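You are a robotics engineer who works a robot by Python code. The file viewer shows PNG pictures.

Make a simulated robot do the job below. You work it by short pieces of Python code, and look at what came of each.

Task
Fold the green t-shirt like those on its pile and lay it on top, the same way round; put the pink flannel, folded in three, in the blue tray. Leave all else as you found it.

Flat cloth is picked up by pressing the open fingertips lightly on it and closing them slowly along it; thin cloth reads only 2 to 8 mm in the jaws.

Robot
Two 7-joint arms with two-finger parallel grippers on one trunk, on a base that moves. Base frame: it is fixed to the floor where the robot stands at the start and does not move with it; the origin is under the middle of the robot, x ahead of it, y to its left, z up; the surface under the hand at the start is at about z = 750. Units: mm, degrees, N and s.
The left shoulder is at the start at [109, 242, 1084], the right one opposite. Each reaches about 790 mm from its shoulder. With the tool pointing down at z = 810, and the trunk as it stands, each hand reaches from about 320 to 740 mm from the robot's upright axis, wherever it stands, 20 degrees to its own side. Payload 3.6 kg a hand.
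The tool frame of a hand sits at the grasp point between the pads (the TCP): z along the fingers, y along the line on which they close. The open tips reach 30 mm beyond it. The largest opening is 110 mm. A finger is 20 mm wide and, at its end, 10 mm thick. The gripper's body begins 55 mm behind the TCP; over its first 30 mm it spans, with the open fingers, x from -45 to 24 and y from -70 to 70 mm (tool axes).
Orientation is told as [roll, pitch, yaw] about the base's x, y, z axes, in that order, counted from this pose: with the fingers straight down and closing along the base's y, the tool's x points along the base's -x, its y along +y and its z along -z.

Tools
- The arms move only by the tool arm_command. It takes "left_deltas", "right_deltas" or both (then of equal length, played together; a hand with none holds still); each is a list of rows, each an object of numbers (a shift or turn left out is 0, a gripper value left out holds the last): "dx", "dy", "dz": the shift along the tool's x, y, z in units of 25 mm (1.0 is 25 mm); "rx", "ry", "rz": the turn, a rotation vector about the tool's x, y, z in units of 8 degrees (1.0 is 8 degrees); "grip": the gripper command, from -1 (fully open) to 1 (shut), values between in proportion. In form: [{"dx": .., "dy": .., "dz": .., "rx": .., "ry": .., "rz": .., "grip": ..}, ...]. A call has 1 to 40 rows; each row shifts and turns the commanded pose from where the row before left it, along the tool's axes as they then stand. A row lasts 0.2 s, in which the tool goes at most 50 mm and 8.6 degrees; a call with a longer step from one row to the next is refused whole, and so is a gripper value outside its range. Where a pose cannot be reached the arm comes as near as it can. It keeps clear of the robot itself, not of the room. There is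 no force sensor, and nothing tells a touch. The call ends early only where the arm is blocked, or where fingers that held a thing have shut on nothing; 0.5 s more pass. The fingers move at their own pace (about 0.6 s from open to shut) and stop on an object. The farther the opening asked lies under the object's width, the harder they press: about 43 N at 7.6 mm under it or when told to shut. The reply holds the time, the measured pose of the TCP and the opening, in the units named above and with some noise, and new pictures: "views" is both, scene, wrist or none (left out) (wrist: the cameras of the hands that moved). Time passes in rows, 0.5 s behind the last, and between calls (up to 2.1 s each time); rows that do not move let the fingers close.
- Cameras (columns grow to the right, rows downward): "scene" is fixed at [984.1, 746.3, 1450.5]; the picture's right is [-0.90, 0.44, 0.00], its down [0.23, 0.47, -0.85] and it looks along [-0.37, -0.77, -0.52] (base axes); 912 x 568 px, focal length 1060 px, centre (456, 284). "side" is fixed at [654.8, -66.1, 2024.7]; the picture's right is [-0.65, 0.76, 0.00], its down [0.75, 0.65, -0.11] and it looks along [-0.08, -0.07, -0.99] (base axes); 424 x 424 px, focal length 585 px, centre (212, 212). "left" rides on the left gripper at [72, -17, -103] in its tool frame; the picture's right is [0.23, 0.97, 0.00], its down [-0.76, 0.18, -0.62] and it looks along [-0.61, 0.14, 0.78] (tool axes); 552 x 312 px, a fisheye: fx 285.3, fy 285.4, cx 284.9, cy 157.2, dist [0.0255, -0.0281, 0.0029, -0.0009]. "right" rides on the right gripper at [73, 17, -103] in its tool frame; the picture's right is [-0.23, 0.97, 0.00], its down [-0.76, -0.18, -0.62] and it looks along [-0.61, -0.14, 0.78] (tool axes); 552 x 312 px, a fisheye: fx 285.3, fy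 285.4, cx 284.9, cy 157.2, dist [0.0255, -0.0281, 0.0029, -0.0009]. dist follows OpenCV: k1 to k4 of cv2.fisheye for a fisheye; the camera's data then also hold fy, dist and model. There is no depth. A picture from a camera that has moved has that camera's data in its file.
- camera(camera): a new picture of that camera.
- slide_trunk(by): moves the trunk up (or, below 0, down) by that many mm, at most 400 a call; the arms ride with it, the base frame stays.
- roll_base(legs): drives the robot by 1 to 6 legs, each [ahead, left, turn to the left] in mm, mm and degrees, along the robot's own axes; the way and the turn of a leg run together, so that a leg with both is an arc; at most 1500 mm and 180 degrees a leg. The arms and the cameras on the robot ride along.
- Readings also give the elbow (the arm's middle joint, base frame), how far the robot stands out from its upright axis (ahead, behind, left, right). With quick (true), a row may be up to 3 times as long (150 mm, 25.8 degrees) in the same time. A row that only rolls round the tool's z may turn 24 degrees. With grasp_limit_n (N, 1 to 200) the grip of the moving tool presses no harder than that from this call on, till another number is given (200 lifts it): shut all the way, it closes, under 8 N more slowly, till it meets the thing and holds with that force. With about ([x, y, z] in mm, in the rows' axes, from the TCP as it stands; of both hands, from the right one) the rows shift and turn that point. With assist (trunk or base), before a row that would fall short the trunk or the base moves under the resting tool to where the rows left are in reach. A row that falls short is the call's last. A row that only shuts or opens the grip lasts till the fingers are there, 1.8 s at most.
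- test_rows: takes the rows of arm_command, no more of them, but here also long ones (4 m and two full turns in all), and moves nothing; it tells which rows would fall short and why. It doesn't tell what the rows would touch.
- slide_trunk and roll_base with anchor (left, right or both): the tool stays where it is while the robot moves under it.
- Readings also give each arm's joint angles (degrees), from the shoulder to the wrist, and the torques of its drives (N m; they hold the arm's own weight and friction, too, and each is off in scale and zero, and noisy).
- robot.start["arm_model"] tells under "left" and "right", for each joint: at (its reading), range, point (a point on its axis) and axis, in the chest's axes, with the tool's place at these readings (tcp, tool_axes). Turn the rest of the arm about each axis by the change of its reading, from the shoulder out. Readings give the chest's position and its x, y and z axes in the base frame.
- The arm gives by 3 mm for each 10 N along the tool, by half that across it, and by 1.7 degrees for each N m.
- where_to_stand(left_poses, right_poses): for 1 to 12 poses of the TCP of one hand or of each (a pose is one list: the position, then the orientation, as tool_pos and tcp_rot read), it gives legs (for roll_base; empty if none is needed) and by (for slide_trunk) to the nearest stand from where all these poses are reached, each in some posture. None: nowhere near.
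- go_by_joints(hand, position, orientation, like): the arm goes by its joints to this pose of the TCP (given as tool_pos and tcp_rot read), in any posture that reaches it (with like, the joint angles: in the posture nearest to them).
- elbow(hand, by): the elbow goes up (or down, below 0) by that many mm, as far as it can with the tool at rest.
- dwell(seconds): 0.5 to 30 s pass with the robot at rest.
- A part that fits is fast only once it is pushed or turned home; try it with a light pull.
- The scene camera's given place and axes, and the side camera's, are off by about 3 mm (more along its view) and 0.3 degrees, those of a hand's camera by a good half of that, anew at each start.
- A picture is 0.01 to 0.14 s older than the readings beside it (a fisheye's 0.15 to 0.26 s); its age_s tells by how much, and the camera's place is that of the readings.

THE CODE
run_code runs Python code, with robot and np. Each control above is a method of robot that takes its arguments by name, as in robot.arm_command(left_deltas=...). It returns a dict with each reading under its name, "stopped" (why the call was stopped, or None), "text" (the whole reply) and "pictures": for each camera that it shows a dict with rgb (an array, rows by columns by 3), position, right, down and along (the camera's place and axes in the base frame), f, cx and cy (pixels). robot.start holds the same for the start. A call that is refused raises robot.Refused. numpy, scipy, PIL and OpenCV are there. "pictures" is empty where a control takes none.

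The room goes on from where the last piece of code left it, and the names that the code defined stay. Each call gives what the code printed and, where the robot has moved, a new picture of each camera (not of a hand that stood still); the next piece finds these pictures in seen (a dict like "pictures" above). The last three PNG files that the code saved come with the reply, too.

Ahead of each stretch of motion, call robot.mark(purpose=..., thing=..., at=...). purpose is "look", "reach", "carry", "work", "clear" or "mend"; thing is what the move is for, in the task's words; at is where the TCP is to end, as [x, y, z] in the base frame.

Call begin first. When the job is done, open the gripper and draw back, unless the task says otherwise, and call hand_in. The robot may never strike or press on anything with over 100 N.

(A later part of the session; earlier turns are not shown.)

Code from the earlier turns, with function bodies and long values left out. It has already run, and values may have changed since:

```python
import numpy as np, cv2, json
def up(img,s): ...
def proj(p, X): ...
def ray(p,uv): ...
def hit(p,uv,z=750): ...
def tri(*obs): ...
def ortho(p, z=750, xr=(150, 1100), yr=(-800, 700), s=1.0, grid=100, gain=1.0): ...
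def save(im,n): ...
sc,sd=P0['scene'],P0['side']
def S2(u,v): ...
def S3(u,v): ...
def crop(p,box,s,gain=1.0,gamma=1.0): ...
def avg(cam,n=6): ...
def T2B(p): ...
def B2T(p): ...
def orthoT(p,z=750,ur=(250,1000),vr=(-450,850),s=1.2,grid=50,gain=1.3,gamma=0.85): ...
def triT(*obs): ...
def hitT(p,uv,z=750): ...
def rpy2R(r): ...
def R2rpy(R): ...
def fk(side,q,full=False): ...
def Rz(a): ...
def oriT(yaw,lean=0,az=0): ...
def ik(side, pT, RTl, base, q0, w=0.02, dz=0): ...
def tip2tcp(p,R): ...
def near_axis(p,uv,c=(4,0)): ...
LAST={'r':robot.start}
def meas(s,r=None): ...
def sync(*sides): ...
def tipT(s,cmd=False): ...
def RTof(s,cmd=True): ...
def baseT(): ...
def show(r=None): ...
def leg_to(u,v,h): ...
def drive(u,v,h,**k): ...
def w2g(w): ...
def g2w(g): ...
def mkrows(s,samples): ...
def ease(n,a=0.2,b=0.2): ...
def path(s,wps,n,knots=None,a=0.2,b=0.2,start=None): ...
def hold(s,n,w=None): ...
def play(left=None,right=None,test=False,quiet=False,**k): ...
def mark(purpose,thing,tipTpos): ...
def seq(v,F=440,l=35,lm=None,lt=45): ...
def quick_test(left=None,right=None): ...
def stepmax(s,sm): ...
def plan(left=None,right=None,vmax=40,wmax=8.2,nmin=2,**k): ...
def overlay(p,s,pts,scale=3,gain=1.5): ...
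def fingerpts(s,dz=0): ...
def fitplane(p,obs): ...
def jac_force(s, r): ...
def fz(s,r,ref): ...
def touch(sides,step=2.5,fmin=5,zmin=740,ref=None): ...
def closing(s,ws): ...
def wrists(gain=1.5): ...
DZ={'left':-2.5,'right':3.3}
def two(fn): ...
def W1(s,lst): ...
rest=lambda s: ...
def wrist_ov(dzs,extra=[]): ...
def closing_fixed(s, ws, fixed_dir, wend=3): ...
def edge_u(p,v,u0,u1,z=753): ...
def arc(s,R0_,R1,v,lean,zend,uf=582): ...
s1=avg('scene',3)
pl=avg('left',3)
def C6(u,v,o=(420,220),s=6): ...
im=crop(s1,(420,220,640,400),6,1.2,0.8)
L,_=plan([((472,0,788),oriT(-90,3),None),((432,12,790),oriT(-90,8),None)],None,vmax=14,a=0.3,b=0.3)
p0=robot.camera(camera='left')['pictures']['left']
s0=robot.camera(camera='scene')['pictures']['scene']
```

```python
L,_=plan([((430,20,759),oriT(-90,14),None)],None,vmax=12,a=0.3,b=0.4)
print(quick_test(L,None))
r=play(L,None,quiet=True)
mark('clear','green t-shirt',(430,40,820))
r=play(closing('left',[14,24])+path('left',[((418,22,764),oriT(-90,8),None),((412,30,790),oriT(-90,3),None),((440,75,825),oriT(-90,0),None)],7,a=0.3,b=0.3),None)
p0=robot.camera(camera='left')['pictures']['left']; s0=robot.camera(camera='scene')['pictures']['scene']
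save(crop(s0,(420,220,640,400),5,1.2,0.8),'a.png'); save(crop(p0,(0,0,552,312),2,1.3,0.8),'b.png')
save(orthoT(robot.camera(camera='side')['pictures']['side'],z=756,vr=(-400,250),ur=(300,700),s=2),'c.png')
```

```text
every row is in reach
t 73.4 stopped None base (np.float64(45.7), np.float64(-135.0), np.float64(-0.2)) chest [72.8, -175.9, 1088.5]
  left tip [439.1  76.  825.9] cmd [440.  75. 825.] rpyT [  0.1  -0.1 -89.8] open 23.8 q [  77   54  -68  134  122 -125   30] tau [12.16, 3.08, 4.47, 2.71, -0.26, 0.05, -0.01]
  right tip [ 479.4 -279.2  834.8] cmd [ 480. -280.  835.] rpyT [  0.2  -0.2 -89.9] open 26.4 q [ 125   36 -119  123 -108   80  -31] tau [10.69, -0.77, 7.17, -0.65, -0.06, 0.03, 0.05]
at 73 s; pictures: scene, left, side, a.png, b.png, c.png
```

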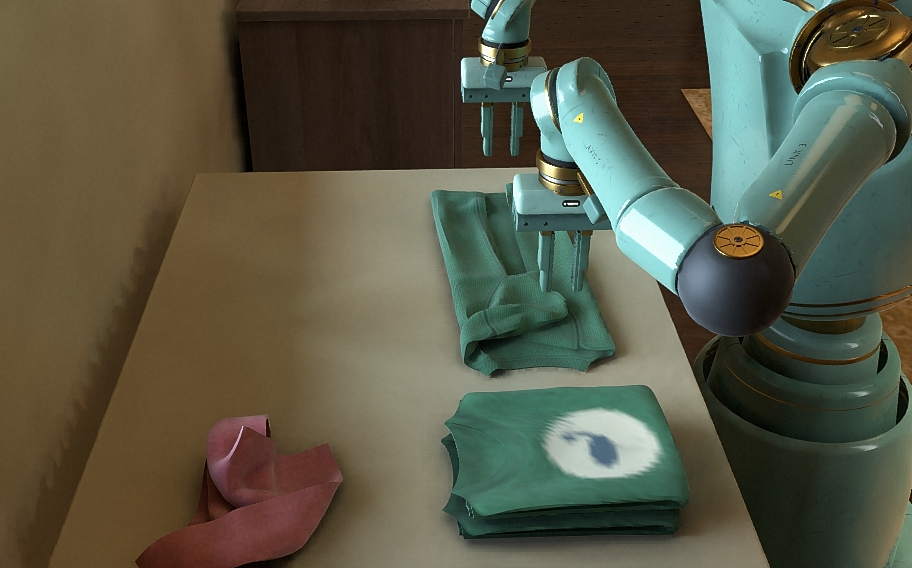

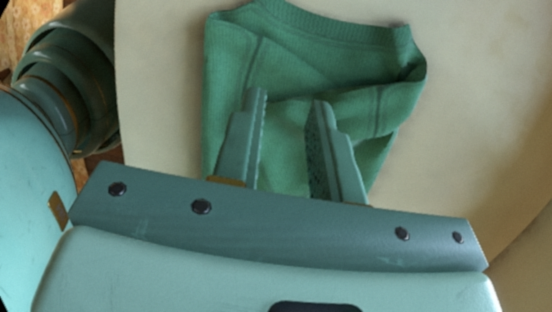

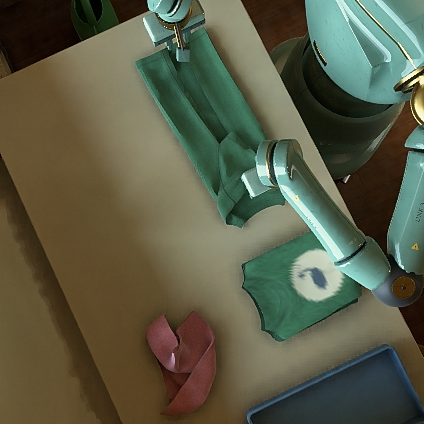

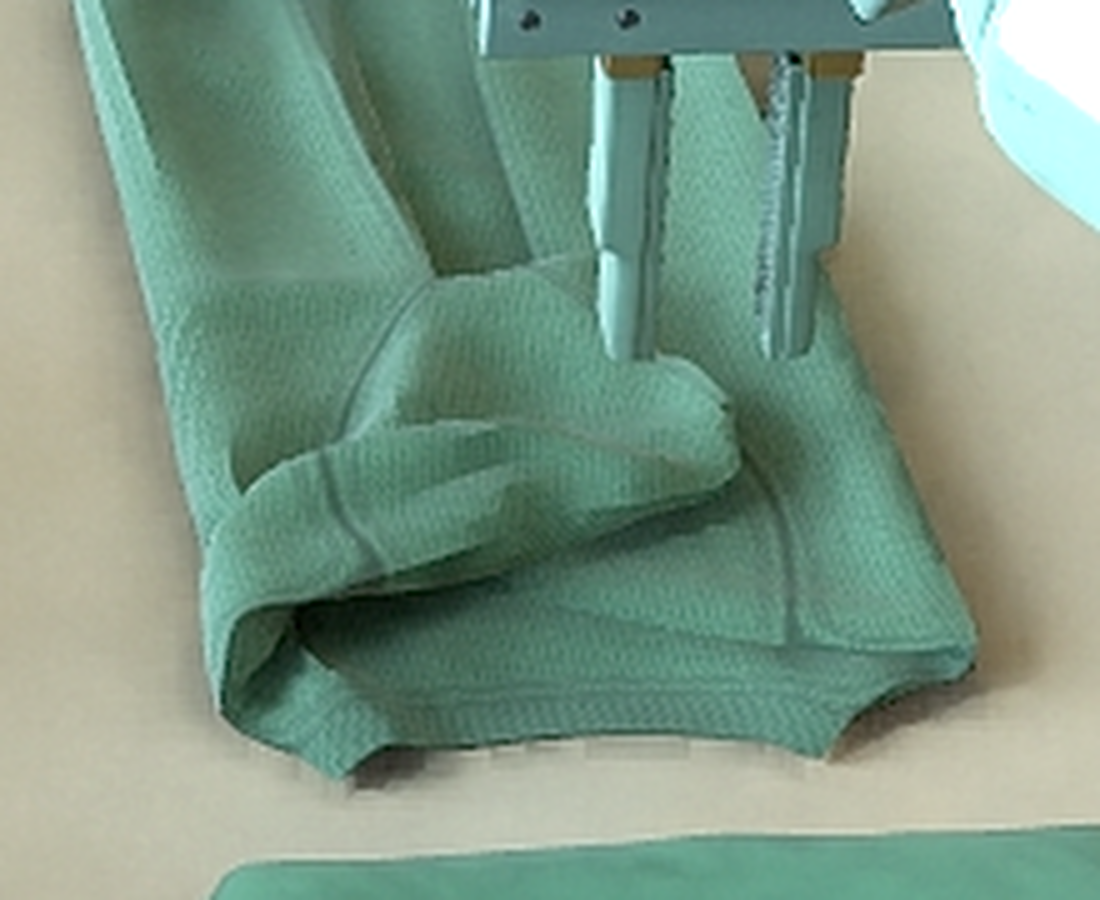

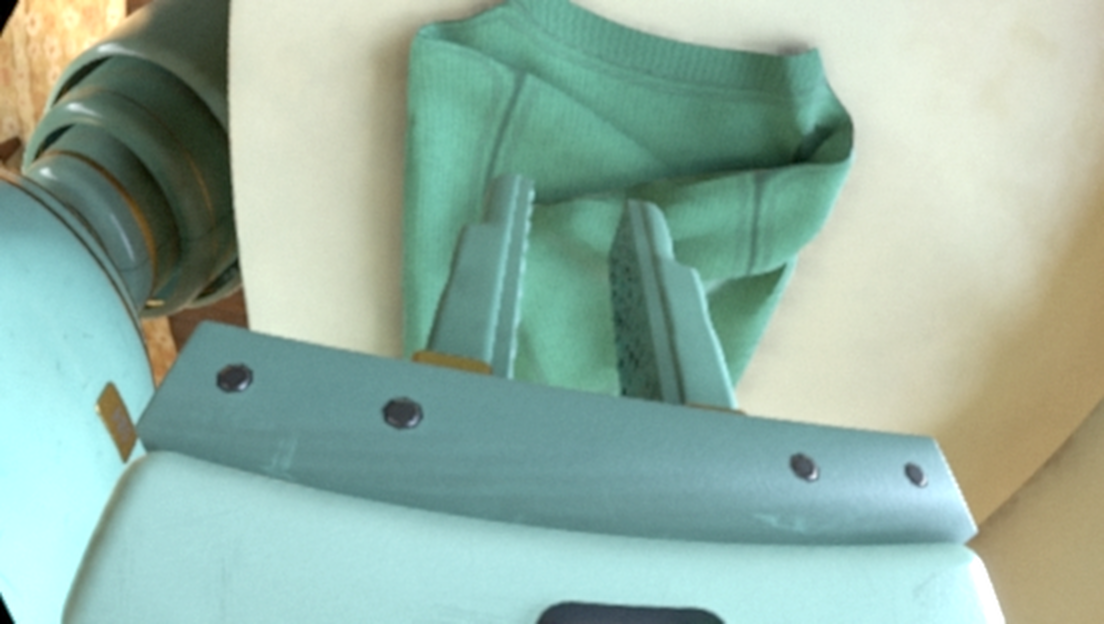

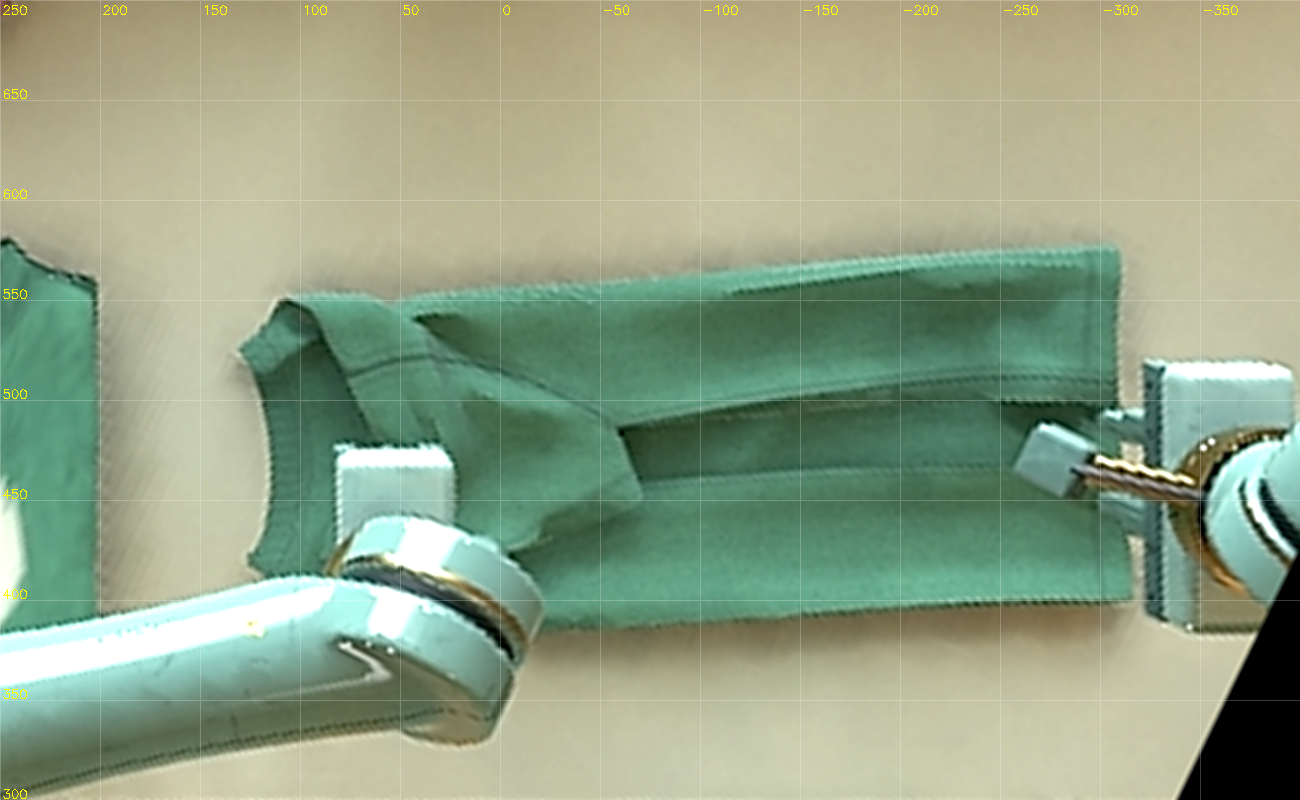

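```python
Lw=[((500,95,830),oriT(-135),50),((535,98,800),oriT(-177,4,-87),58),((535,98,750),oriT(-177,4,-87),None)]
Rw=[((430,-100,850),oriT(-45),40),((398,92,800),oriT(3,4,-87),48),((398,92,752),oriT(3,4,-87),None)]
print(quick_test(Lw,Rw))
def ext(w,lst,yaw): return w+[((u,v,z),oriT(yaw,l,93),None) for u,v,z,l in lst]
for vend,l in ((-100,0),(-200,10),(-250,20),(-250,30)):
    print(vend,l,quick_test(ext(Lw,[(538,50,870,0),(545,-80,920,5),(555,vend,800,l)],-177),ext(Rw,[(401,44,870,0),(408,-86,920,5),(418,vend-6,800,l)],3))[:420])
```

```text
right hand would fall short: row 2, 3 (row 2: joint 2 at its end (1 is at the shoulder); short by 43.0 mm and 10.0 degrees; no clear posture reaches the last pose from here; it does with the base 71.0 mm ahead and 71.0 to the left; it does with the tool turned by [13.0, -27.0, 2.0] degrees about the base axes; with assist the robot looks for a place from which the rows are in reach)
-100 0 right hand would fall short: row 2, 3, 4 (row 2: joint 2 at its end (1 is at the shoulder); short by 43.0 mm and 10.0 degrees; another posture of the arm reaches the last pose; with assist the robot looks for a place from which the rows are in reach)
-200 10 right hand would fall short: row 2, 3, 4 (row 2: joint 2 at its end (1 is at the shoulder); short by 43.0 mm and 10.0 degrees; another posture of the arm reaches the last pose; with assist the robot looks for a place from which the rows are in reach)
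-250 20 left hand would fall short: row 6 (row 6: joint 2 at its end (1 is at the shoulder); short by 23.0 mm and 2.0 degrees; no clear posture reaches the last pose from here; it does with the base 0.0 mm ahead and -100.0 to the left; it does with the tool turned by [-28.0, 10.0, 0.0] degrees about the base axes; with assist the robot looks for a place from which the rows are in reach)
right hand would fall short: row 2, 3,
-250 30 left hand would fall short: row 6 (row 6: joint 2 at its end (1 is at the shoulder); short by 50.0 mm and 6.0 degrees; no clear posture reaches the last pose from here; it does with the base 0.0 mm ahead and -200.0 to the left; with assist the robot looks for a place from which the rows are in reach)
right hand would fall short: row 2, 3, 4 (row 2: joint 2 at its end (1 is at the shoulder); short by 43.0 mm and 10.0
at 73 s; pictures: scene, side
```

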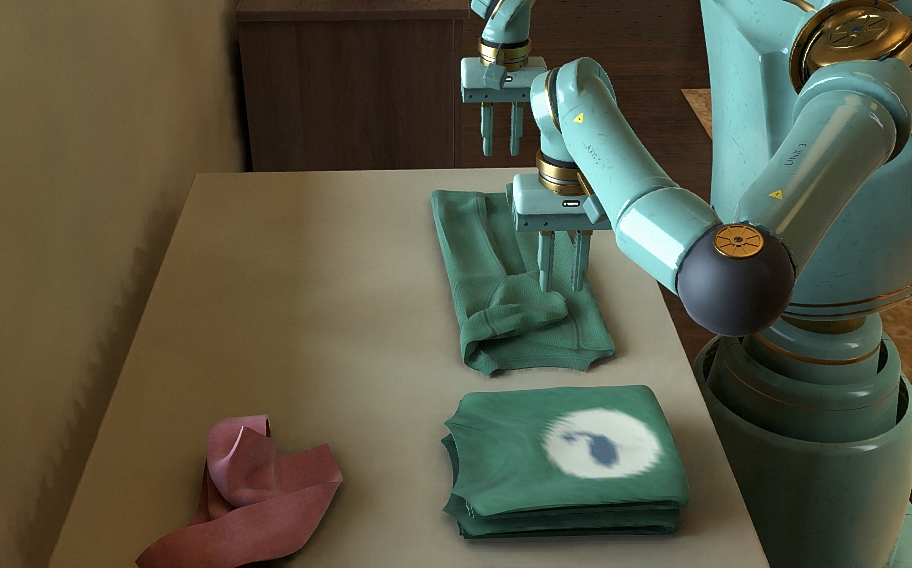

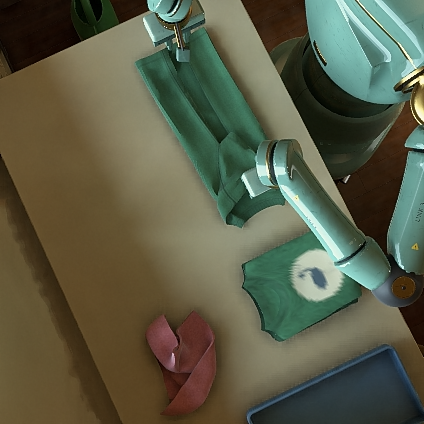

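```python
def sh(w,dv,du=0): return [((p[0]-du,p[1]-dv,p[2]),R,g) for p,R,g in w]
Lw=[((500,95,830),oriT(-135),50),((535,98,800),oriT(-177,4,-87),58),((535,98,750),oriT(-177,4,-87),None)]
Rw=[((430,-50,850),oriT(-45),40),((398,92,800),oriT(3,4,-87),48),((398,92,752),oriT(3,4,-87),None)]
up=[(538,75,830,0),(541,10,885,5)]; dn=[(552,-210,885,10),(556,-262,810,20),(557,-272,765,25)]
def e2(lst,yaw,du,dv): return [((u+du,v+dv,z),oriT(yaw,l,93),None) for u,v,z,l in lst]
for d1,ride in ((115,-220),(135,-220),(135,-240)):
    A_=sh(Lw+e2(up,-177,0,0),d1)+sh(e2(dn,-177,0,0),d1+ride)
    B_=sh(Rw+e2(up,3,-137,-6),d1)+sh(e2(dn,3,-137,-6),d1+ride)
    print(d1,ride,quick_test(A_,B_)[:500])
```

```text
115 -220 every row is in reach
135 -220 every row is in reach
135 -240 every row is in reach
at 73 s; pictures: scene, side
```

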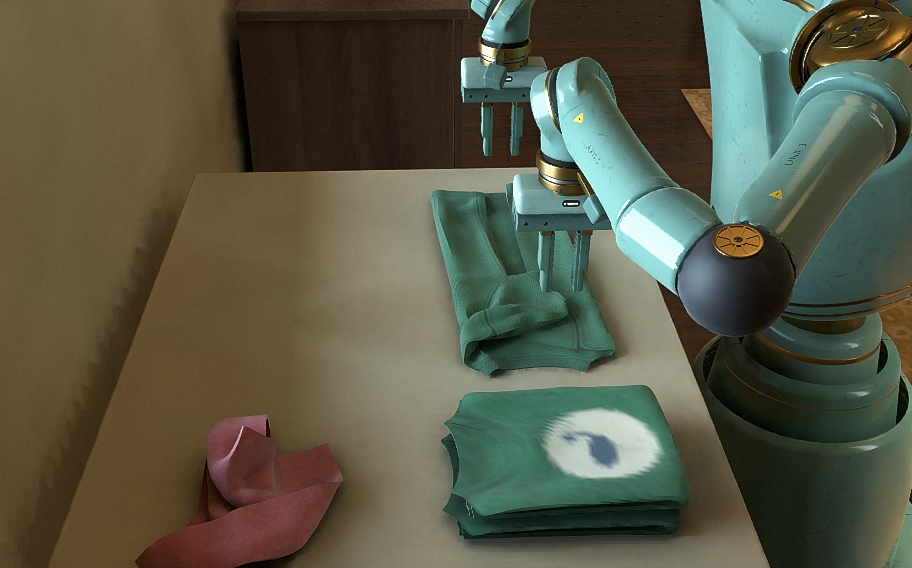

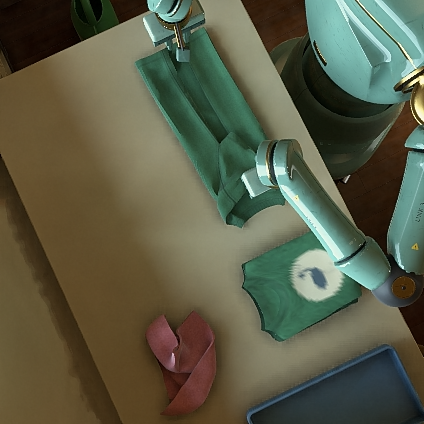

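```python
mark('reach','green t-shirt',(535,98,750))
drive(45.7,-20,0)
Lw=[((525,125,825),oriT(-160,2,-87),52),((535,99,790),oriT(-177,4,-87),58)]
Rw=[((405,10,828),oriT(-14,2,-87),44),((398,94,790),oriT(3,4,-87),48)]
L,Rr=plan(Lw,Rw,vmax=35,knots=[0,0.72,1],a=0.15,b=0.25)
print(len(L),quick_test(L,Rr))
r=play(L,Rr)
save(wrist_ov({'left':-41,'right':-36}),'a.png')
```

```text
t 74.9 stopped None base (np.float64(45.0), np.float64(-22.4), np.float64(0.3)) chest [117.7, -70.1, 1088.6]
  left tip [437.8 192.2 825.6] cmd [437.8 192.2 825.6] rpyT [  0.1  -0.1 -89.5] open 23.8 q [  77   54  -68  134  122 -125   30] tau [12.74, 3.03, 4.95, 2.71, -0.16, 0.07, -0.09]
  right tip [ 479.9 -162.5  834.8] cmd [ 479.9 -162.5  834.8] rpyT [  0.2  -0.3 -89.6] open 26.4 q [ 125   36 -119  123 -108   80  -31] tau [10.71, -0.91, 7.33, -0.64, -0.07, 0.05, 0.06]
16 every row is in reach
t 78.6 stopped None base (np.float64(45.0), np.float64(-22.4), np.float64(0.3)) chest [117.5, -70.7, 1088.7]
  left tip [535.2  98.5 790.2] cmd [535.  99. 790.] rpyT [ 4.000e+00 -1.000e-01 -1.769e+02] open 57.8 q [  66   27  -55  107  114 -139  -60] tau [15.12, 0.91, 4.83, 4.76, -0.19, 0.08, -0.05]
  right tip [397.4  93.6 790.6] cmd [398.  94. 790.] rpyT [-4.2  0.2  2.7] open 48.2 q [ 117  -16 -113   95 -100   78  -99] tau [10.21, 1.99, 7.56, -1.01, -0.1, 0.01, 0.08]
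at 79 s; pictures: scene, right, left, side, a.png
```

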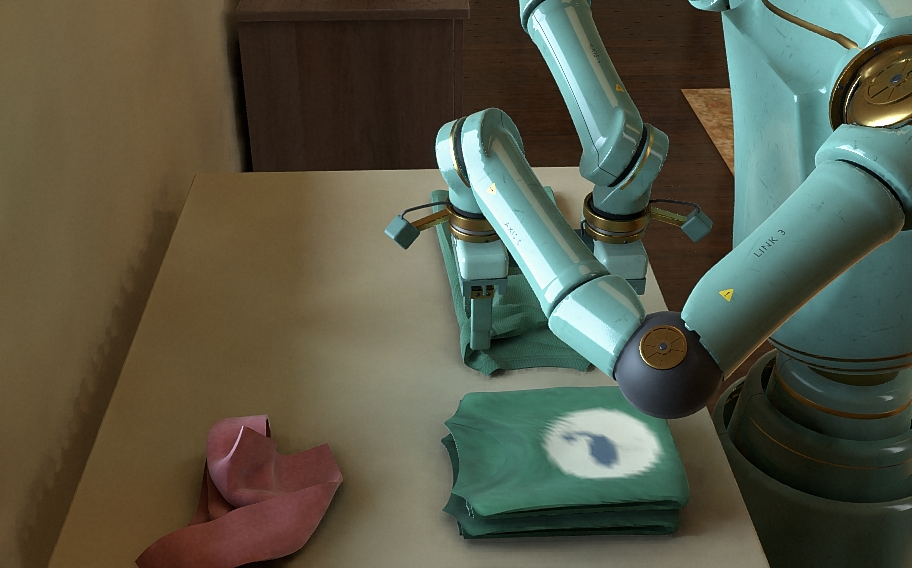

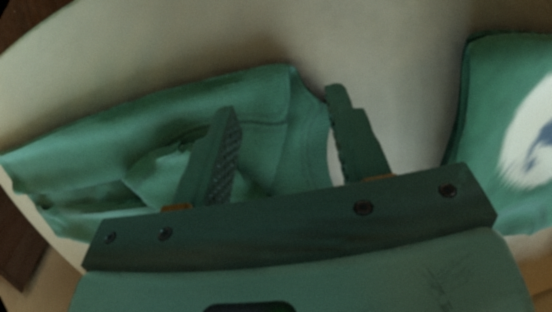

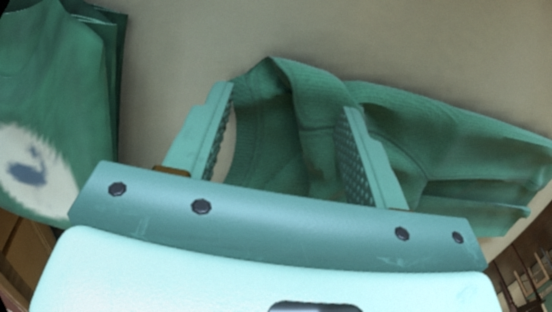

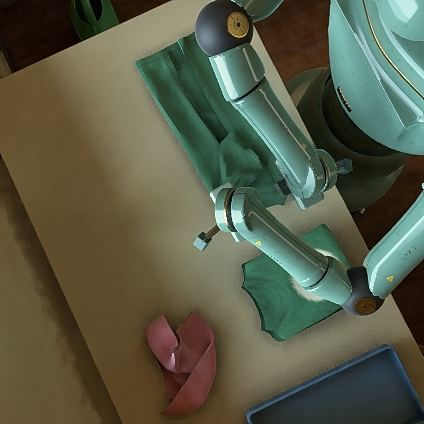

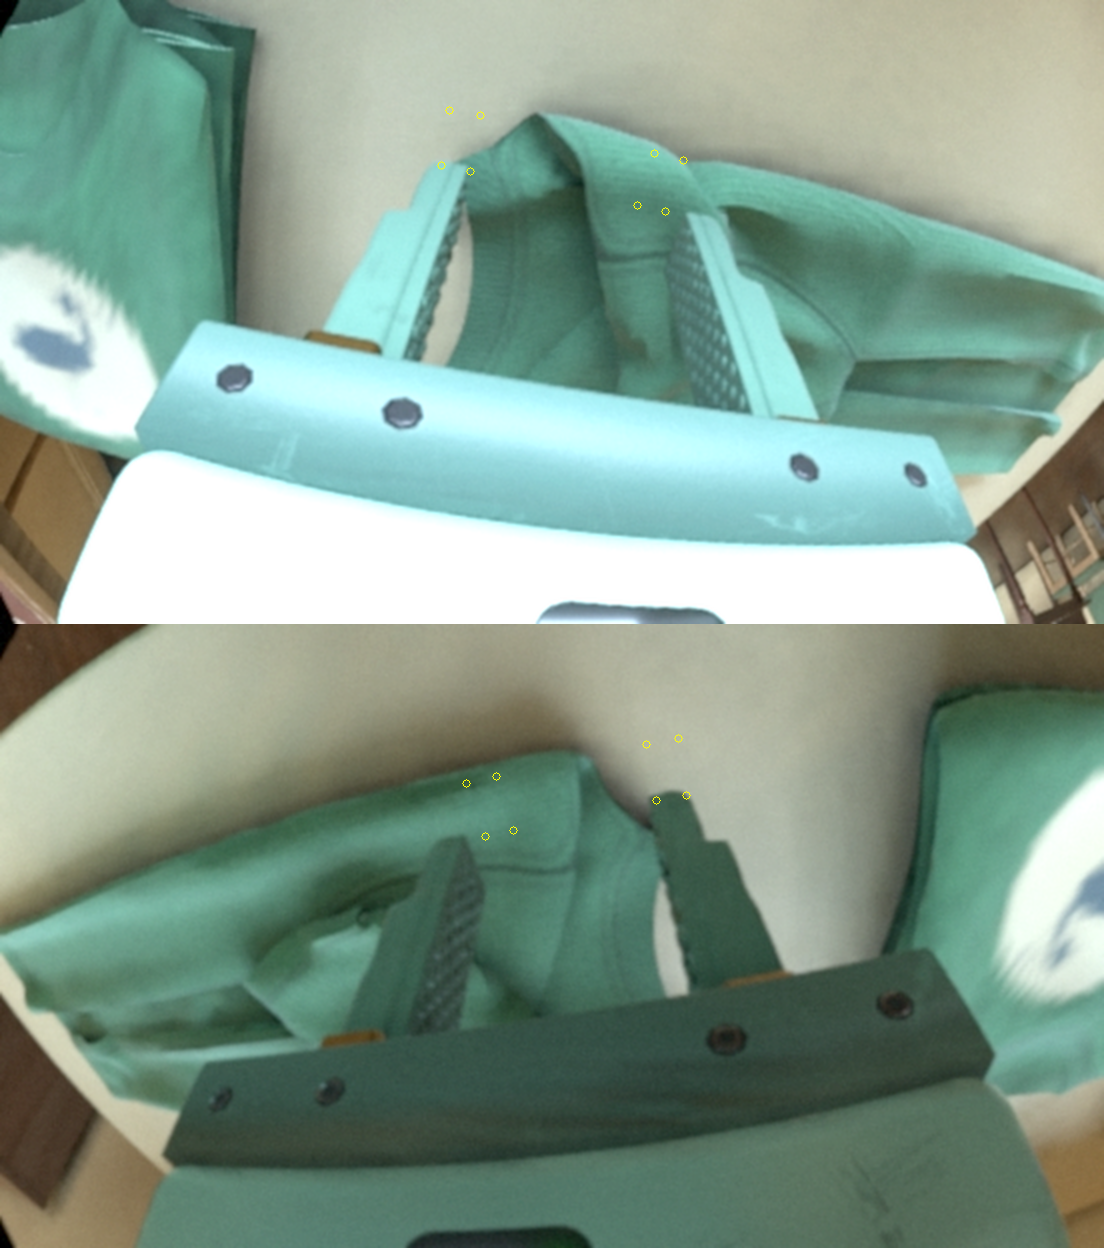

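```python
pl,pr=seen['left'],seen['right']
print('left corner',hitT(pl,S2(540,113),752),'hem far',hitT(pl,S2(1100,285),752))
print('right corner',hitT(pr,S2(585,755-624),756),'hem near',hitT(pr,S2(2,935-624),756))
ref=LAST['r']
L=path('left',[((532,99,770),oriT(-177,4,-87),None),((532,99,745.5),oriT(-177,4,-87),None)],7,a=0.2,b=0.6)
Rr=path('right',[((402,90,772),oriT(3,4,-87),None),((402,90,750.5),oriT(3,4,-87),None)],7,a=0.2,b=0.6)
print(quick_test(L,Rr))
r=play(L,Rr); print([fz(s,r,ref) for s in ('left','right')])
save(wrists(1.3),'b.png')
```

```text
left corner [550.4 109.8 752. ] hem far [ 567.5 -220.9  752. ]
right corner [386.3  98.1 756. ] hem near [ 406.7 -303.5  756. ]
every row is in reach
t 80.3 stopped None base (np.float64(45.0), np.float64(-22.4), np.float64(0.3)) chest [116.3, -70.3, 1088.7]
  left tip [531.8  98.9 750.7] cmd [532.   99.  745.5] rpyT [ 3.800e+00  1.000e-01 -1.769e+02] open 57.8 q [  58   25  -52  106  105 -137  -66] tau [10.85, 0.93, 1.1, 2.23, -0.3, -0.1, -0.07]
  right tip [402.   89.6 754.4] cmd [402.   90.  750.5] rpyT [-4.  0.  3.] open 48.2 q [ 113  -17 -117   94 -102   75  -98] tau [8.09, 0.12, 4.58, -0.03, 0.03, -0.2, -0.11]
[12.295294410437576, 10.780346914055334]
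at 80 s; pictures: scene, right, left, side, b.png
```

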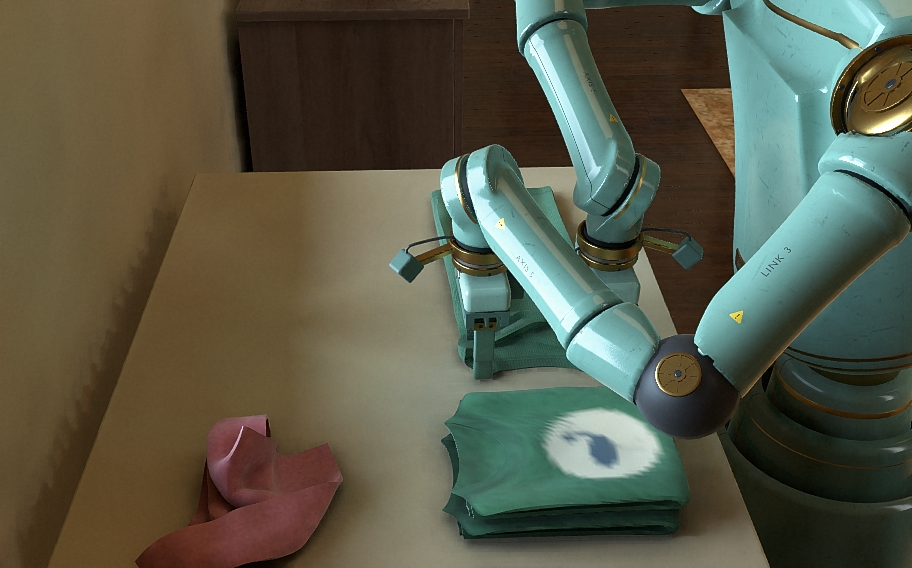

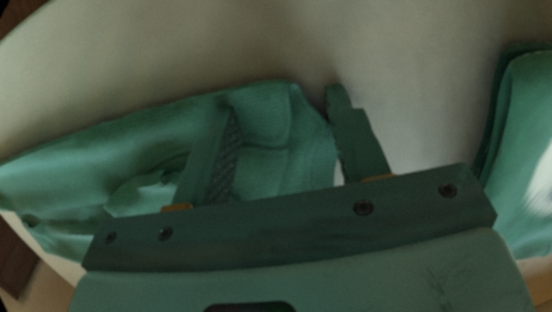

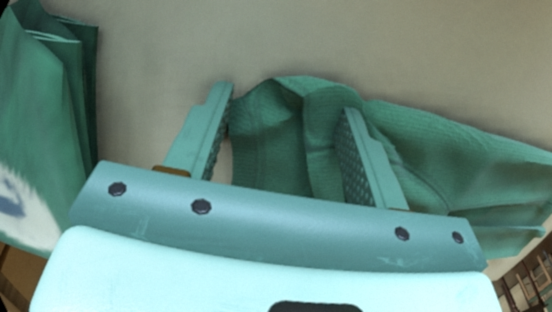

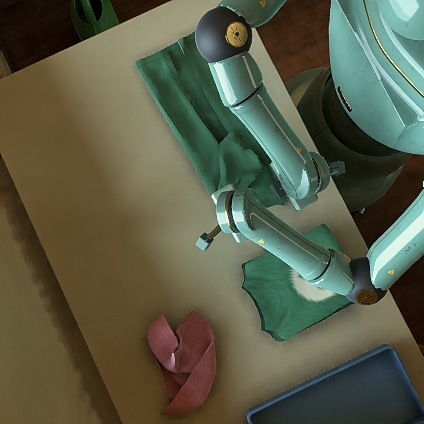

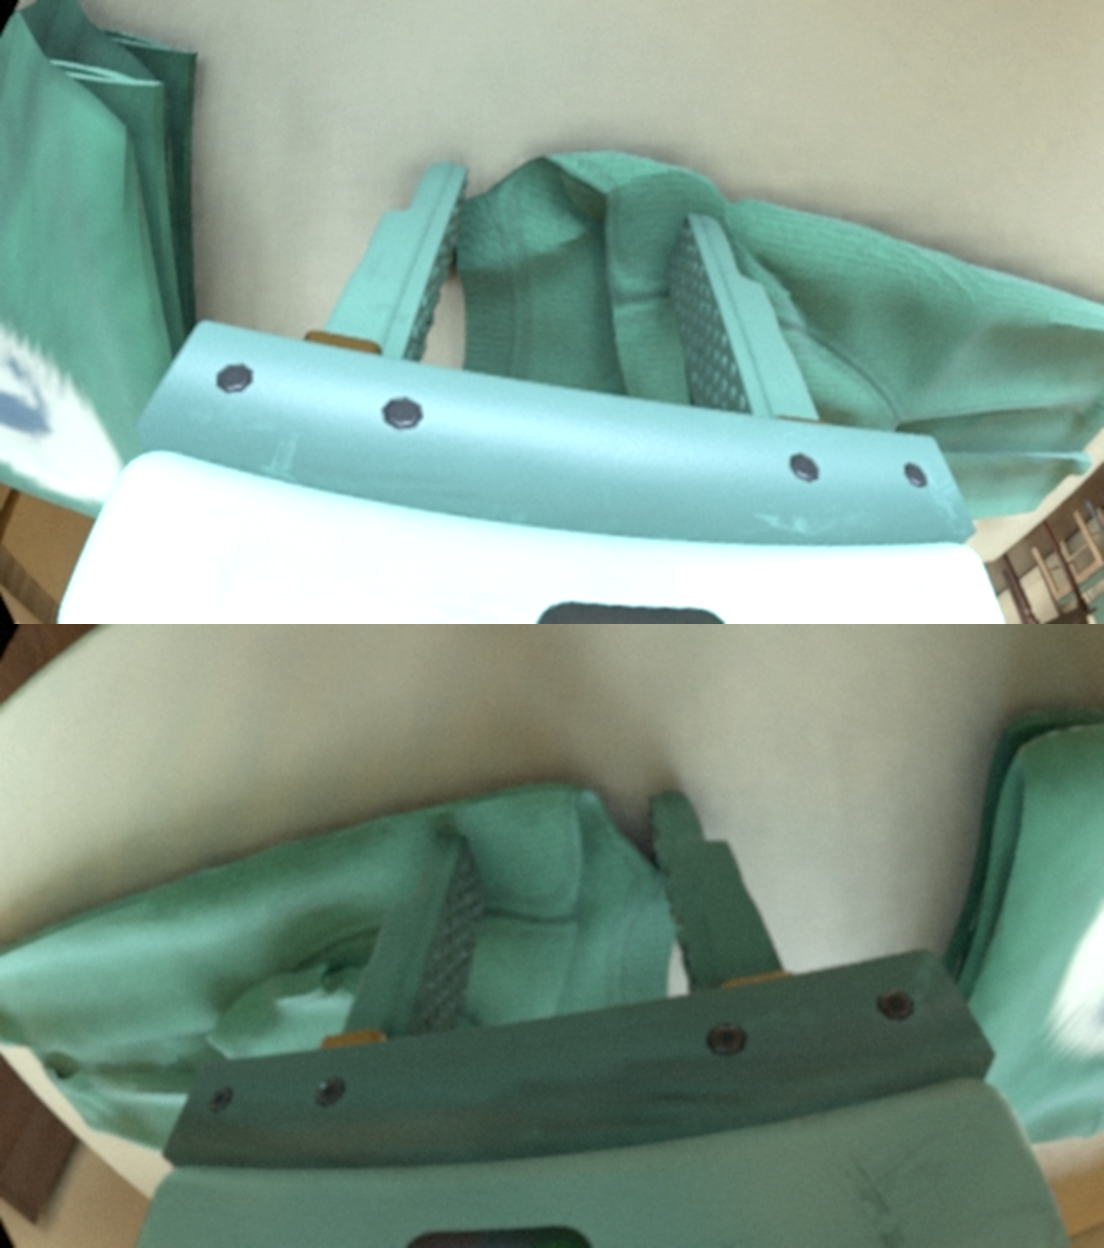

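```python
def closing_z(s,ws,dz): 
    p=tipT(s,True); return [(p+np.array([0,0,dz*min(1,(i+1)/3)]),RTof(s),w) for i,w in enumerate(ws)]
r=play(closing_z('left',[52,46,40,34,28,22,16,10,0],1.5),closing_z('right',[43,38,33,28,23,18,14,10,0],1.0))
save(wrists(1.3),'b.png')
sd1=robot.camera(camera='side')['pictures']['side']
save(orthoT(sd1,z=754,vr=(-400,250),ur=(300,700),s=2),'c.png'); print(B2T(r['left_elbow']).round())
```

```text
t 83.2 stopped None base (np.float64(44.9), np.float64(-22.3), np.float64(0.3)) chest [116.8, -70.4, 1088.4]
  left tip [531.8  97.8 751.5] cmd [532.  99. 747.] rpyT [   4.5    0.3 -176.9] open 6.9 q [  58   25  -51  106  105 -136  -67] tau [11.79, 2.14, 2.1, 2.73, -0.59, -0.28, -0.09]
  right tip [401.9  89.7 755.5] cmd [402.   90.  751.5] rpyT [-4.1 -0.3  2.8] open 4.0 q [ 114  -17 -117   94 -102   75  -98] tau [8.13, 0.3, 4.77, -0.71, -0.13, -0.13, 0.06]
[366. 338. 884.]
at 83 s; pictures: scene, right, left, side, b.png, c.png
```

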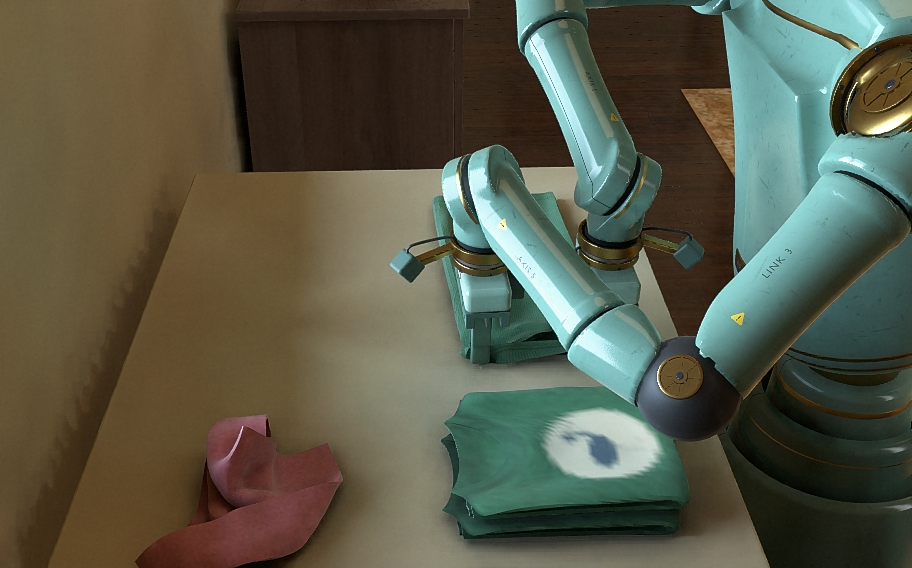

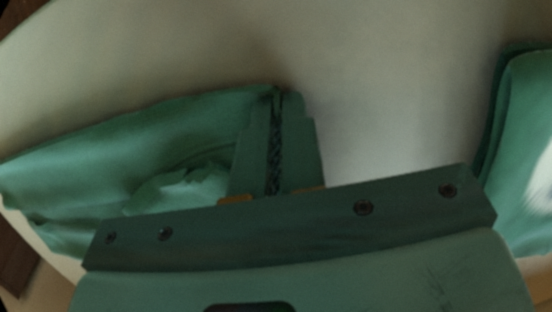

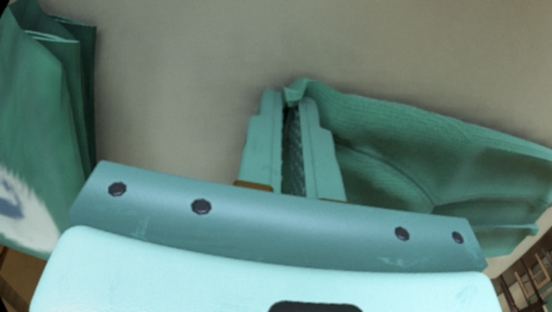

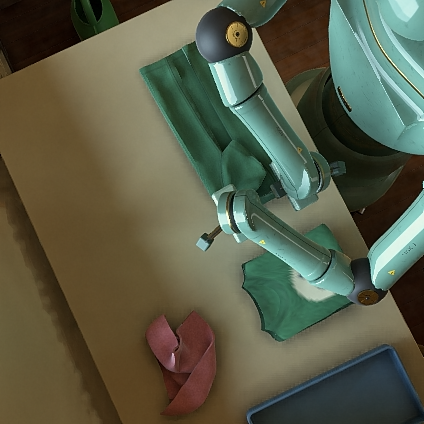

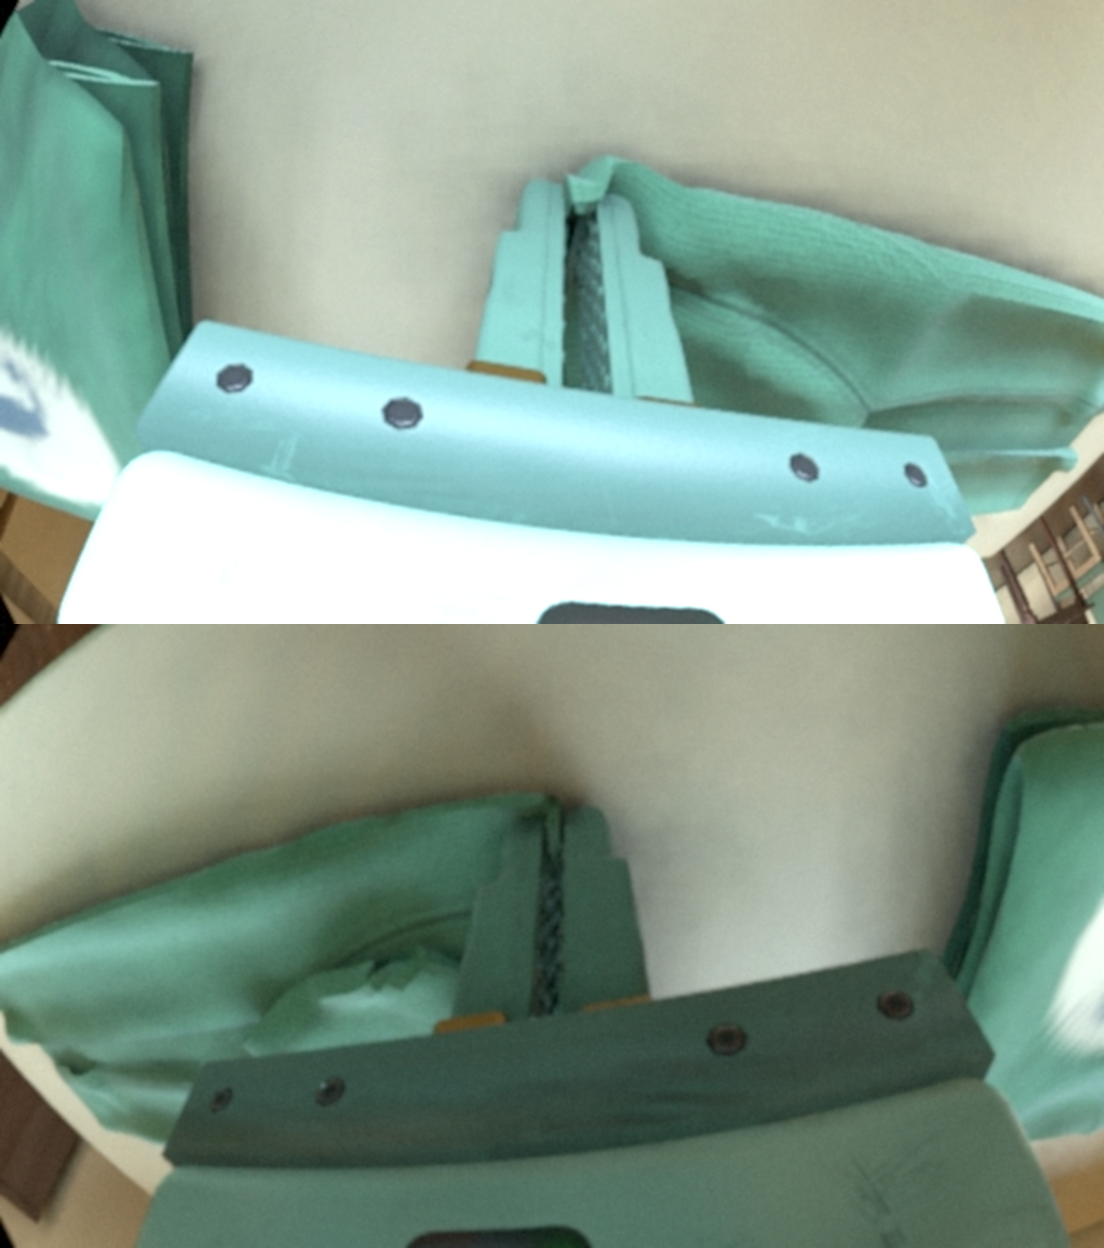

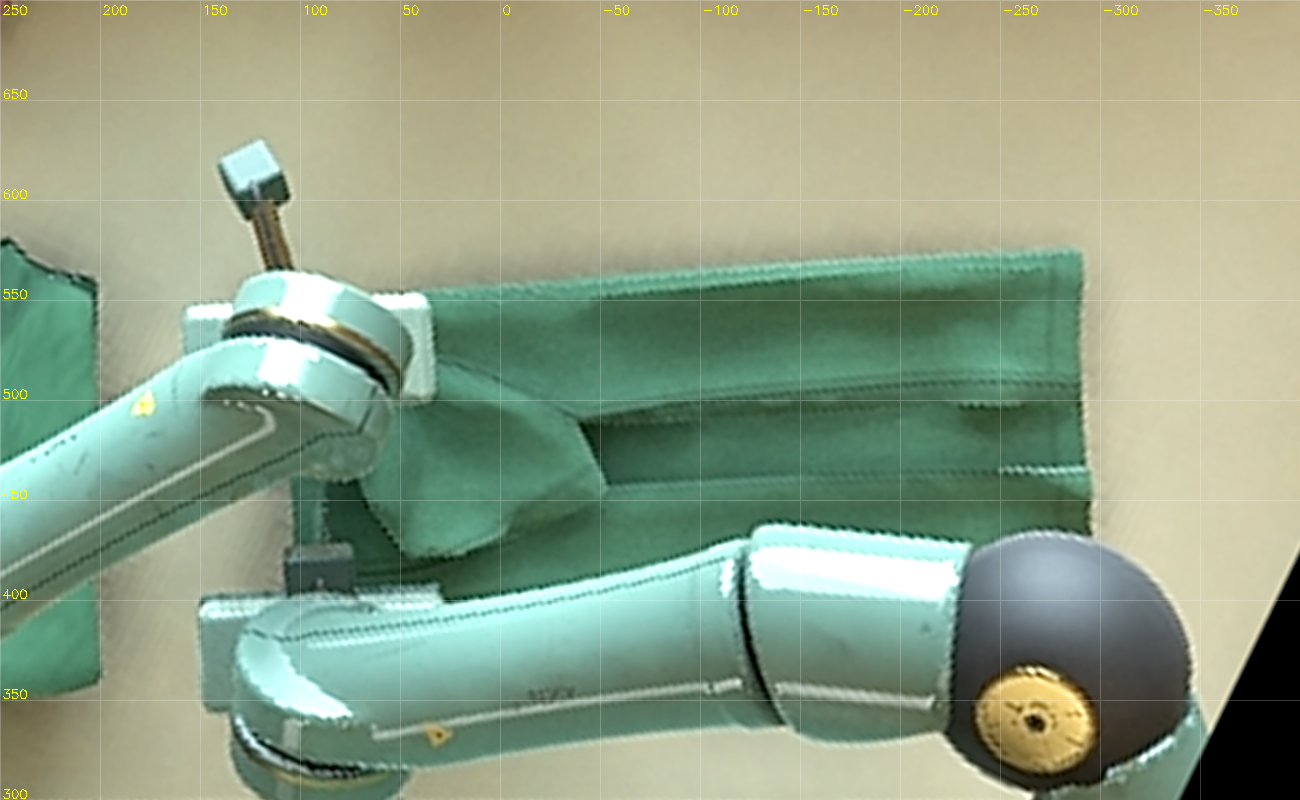

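```python
mark('work','green t-shirt',(551,-250,768))
def cw(s,lst):
    u0,v0,yaw=(532,99,-177) if s=='left' else (402,90,3)
    return [((u0+0.055*d,v0-d,z+DZ[s]),oriT(yaw,l,93),None) for d,z,l in lst]
up=[(4,785,-3),(24,835,0),(62,878,4)]
L,Rr=plan(cw('left',up),cw('right',up),vmax=22,a=0.3,b=0.25)
print(quick_test(L,Rr))
r=play(L,Rr)
save(wrists(1.3),'b.png')
```

```text
every row is in reach
t 85.6 stopped None base (np.float64(44.9), np.float64(-22.3), np.float64(0.3)) chest [117.9, -70.8, 1088.1]
  left tip [534.8  36.1 876.2] cmd [535.4  37.  875.5] rpyT [  -3.8   -0.2 -177. ] open 6.6 q [  92   17  -73  100  134 -140  -44] tau [17.37, -0.09, 5.94, 2.24, -0.32, -0.04, -0.1]
  right tip [405.4  27.2 881.5] cmd [405.4  28.  881.3] rpyT [ 3.9 -0.2  3. ] open 4.0 q [ 127    5 -105  116  -97   77  -99] tau [10.3, 1.27, 7.53, -1.59, 0.02, 0.04, 0.02]
at 86 s; pictures: scene, right, left, side, b.png
```

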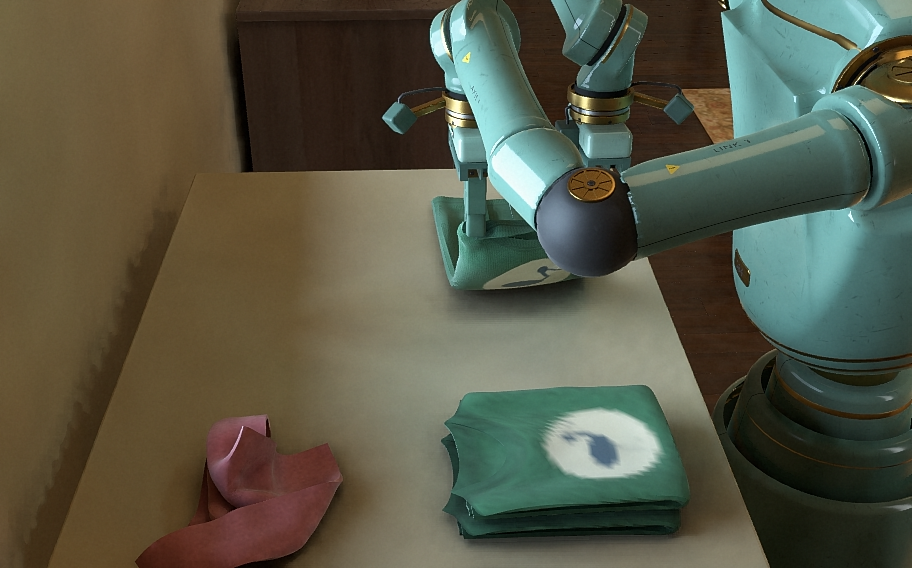

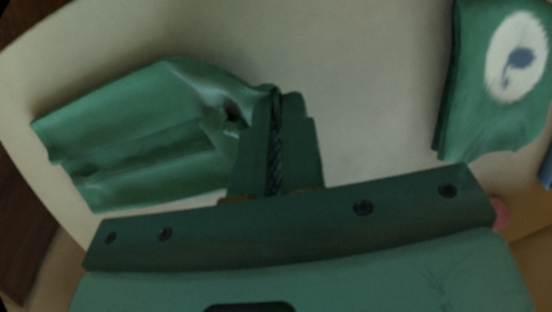

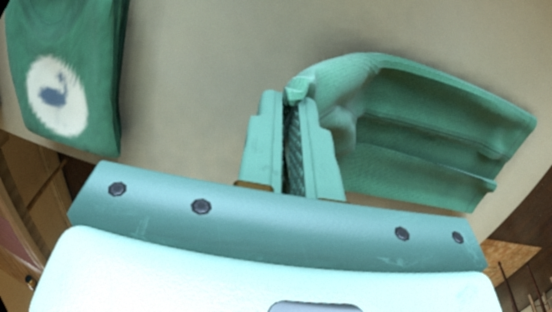

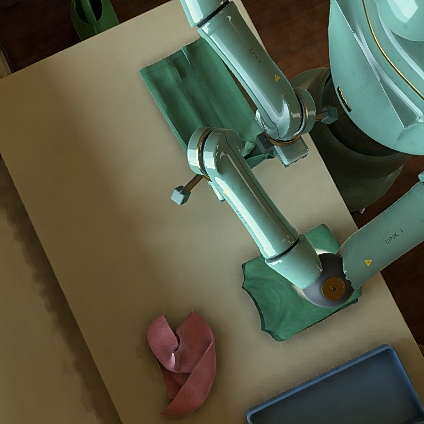

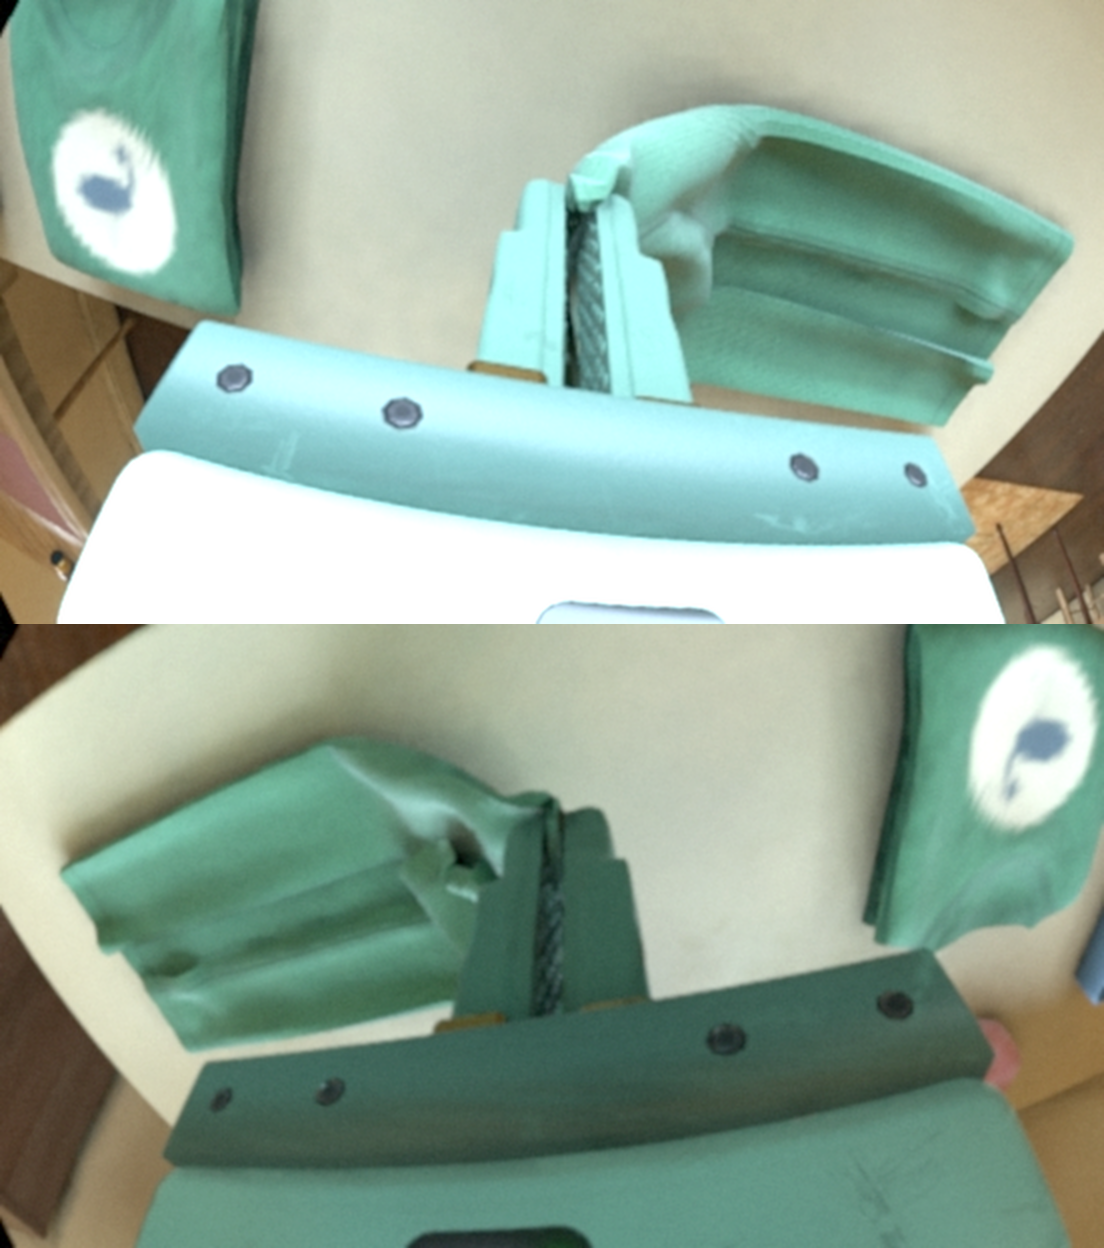

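```python
for uv,z in [((1075,640),50),((1160,655),50),((1040,600),100),((1130,628),100),((1230,590),100),((1268,520),100),((885,310),120),((930,255),120),((990,230),120)]:
    X=hit(sd,S3(*uv),z); print(uv,(X[:2]-[4,0]).round(),np.hypot(X[0]-4,X[1]).round())
print(LAST['r']['stands out'])
s1=robot.camera(camera='side')['pictures']['side']
save(crop(s1,(180,0,424,260),4,2.0,0.6),'a.png')
```

```text
(1075, 640) [166. 170.] 237.0
(1160, 655) [116. 253.] 279.0
(1040, 600) [169. 106.] 200.0
(1130, 628) [128. 201.] 239.0
(1230, 590) [ 23. 258.] 259.0
(1268, 520) [-66. 241.] 250.0
(885, 310) [  35. -233.] 236.0
(930, 255) [ -47. -236.] 240.0
(990, 230) [-113. -203.] 232.0
[590.0, 310.0, 370.0, 310.0]
at 86 s; pictures: a.png
```

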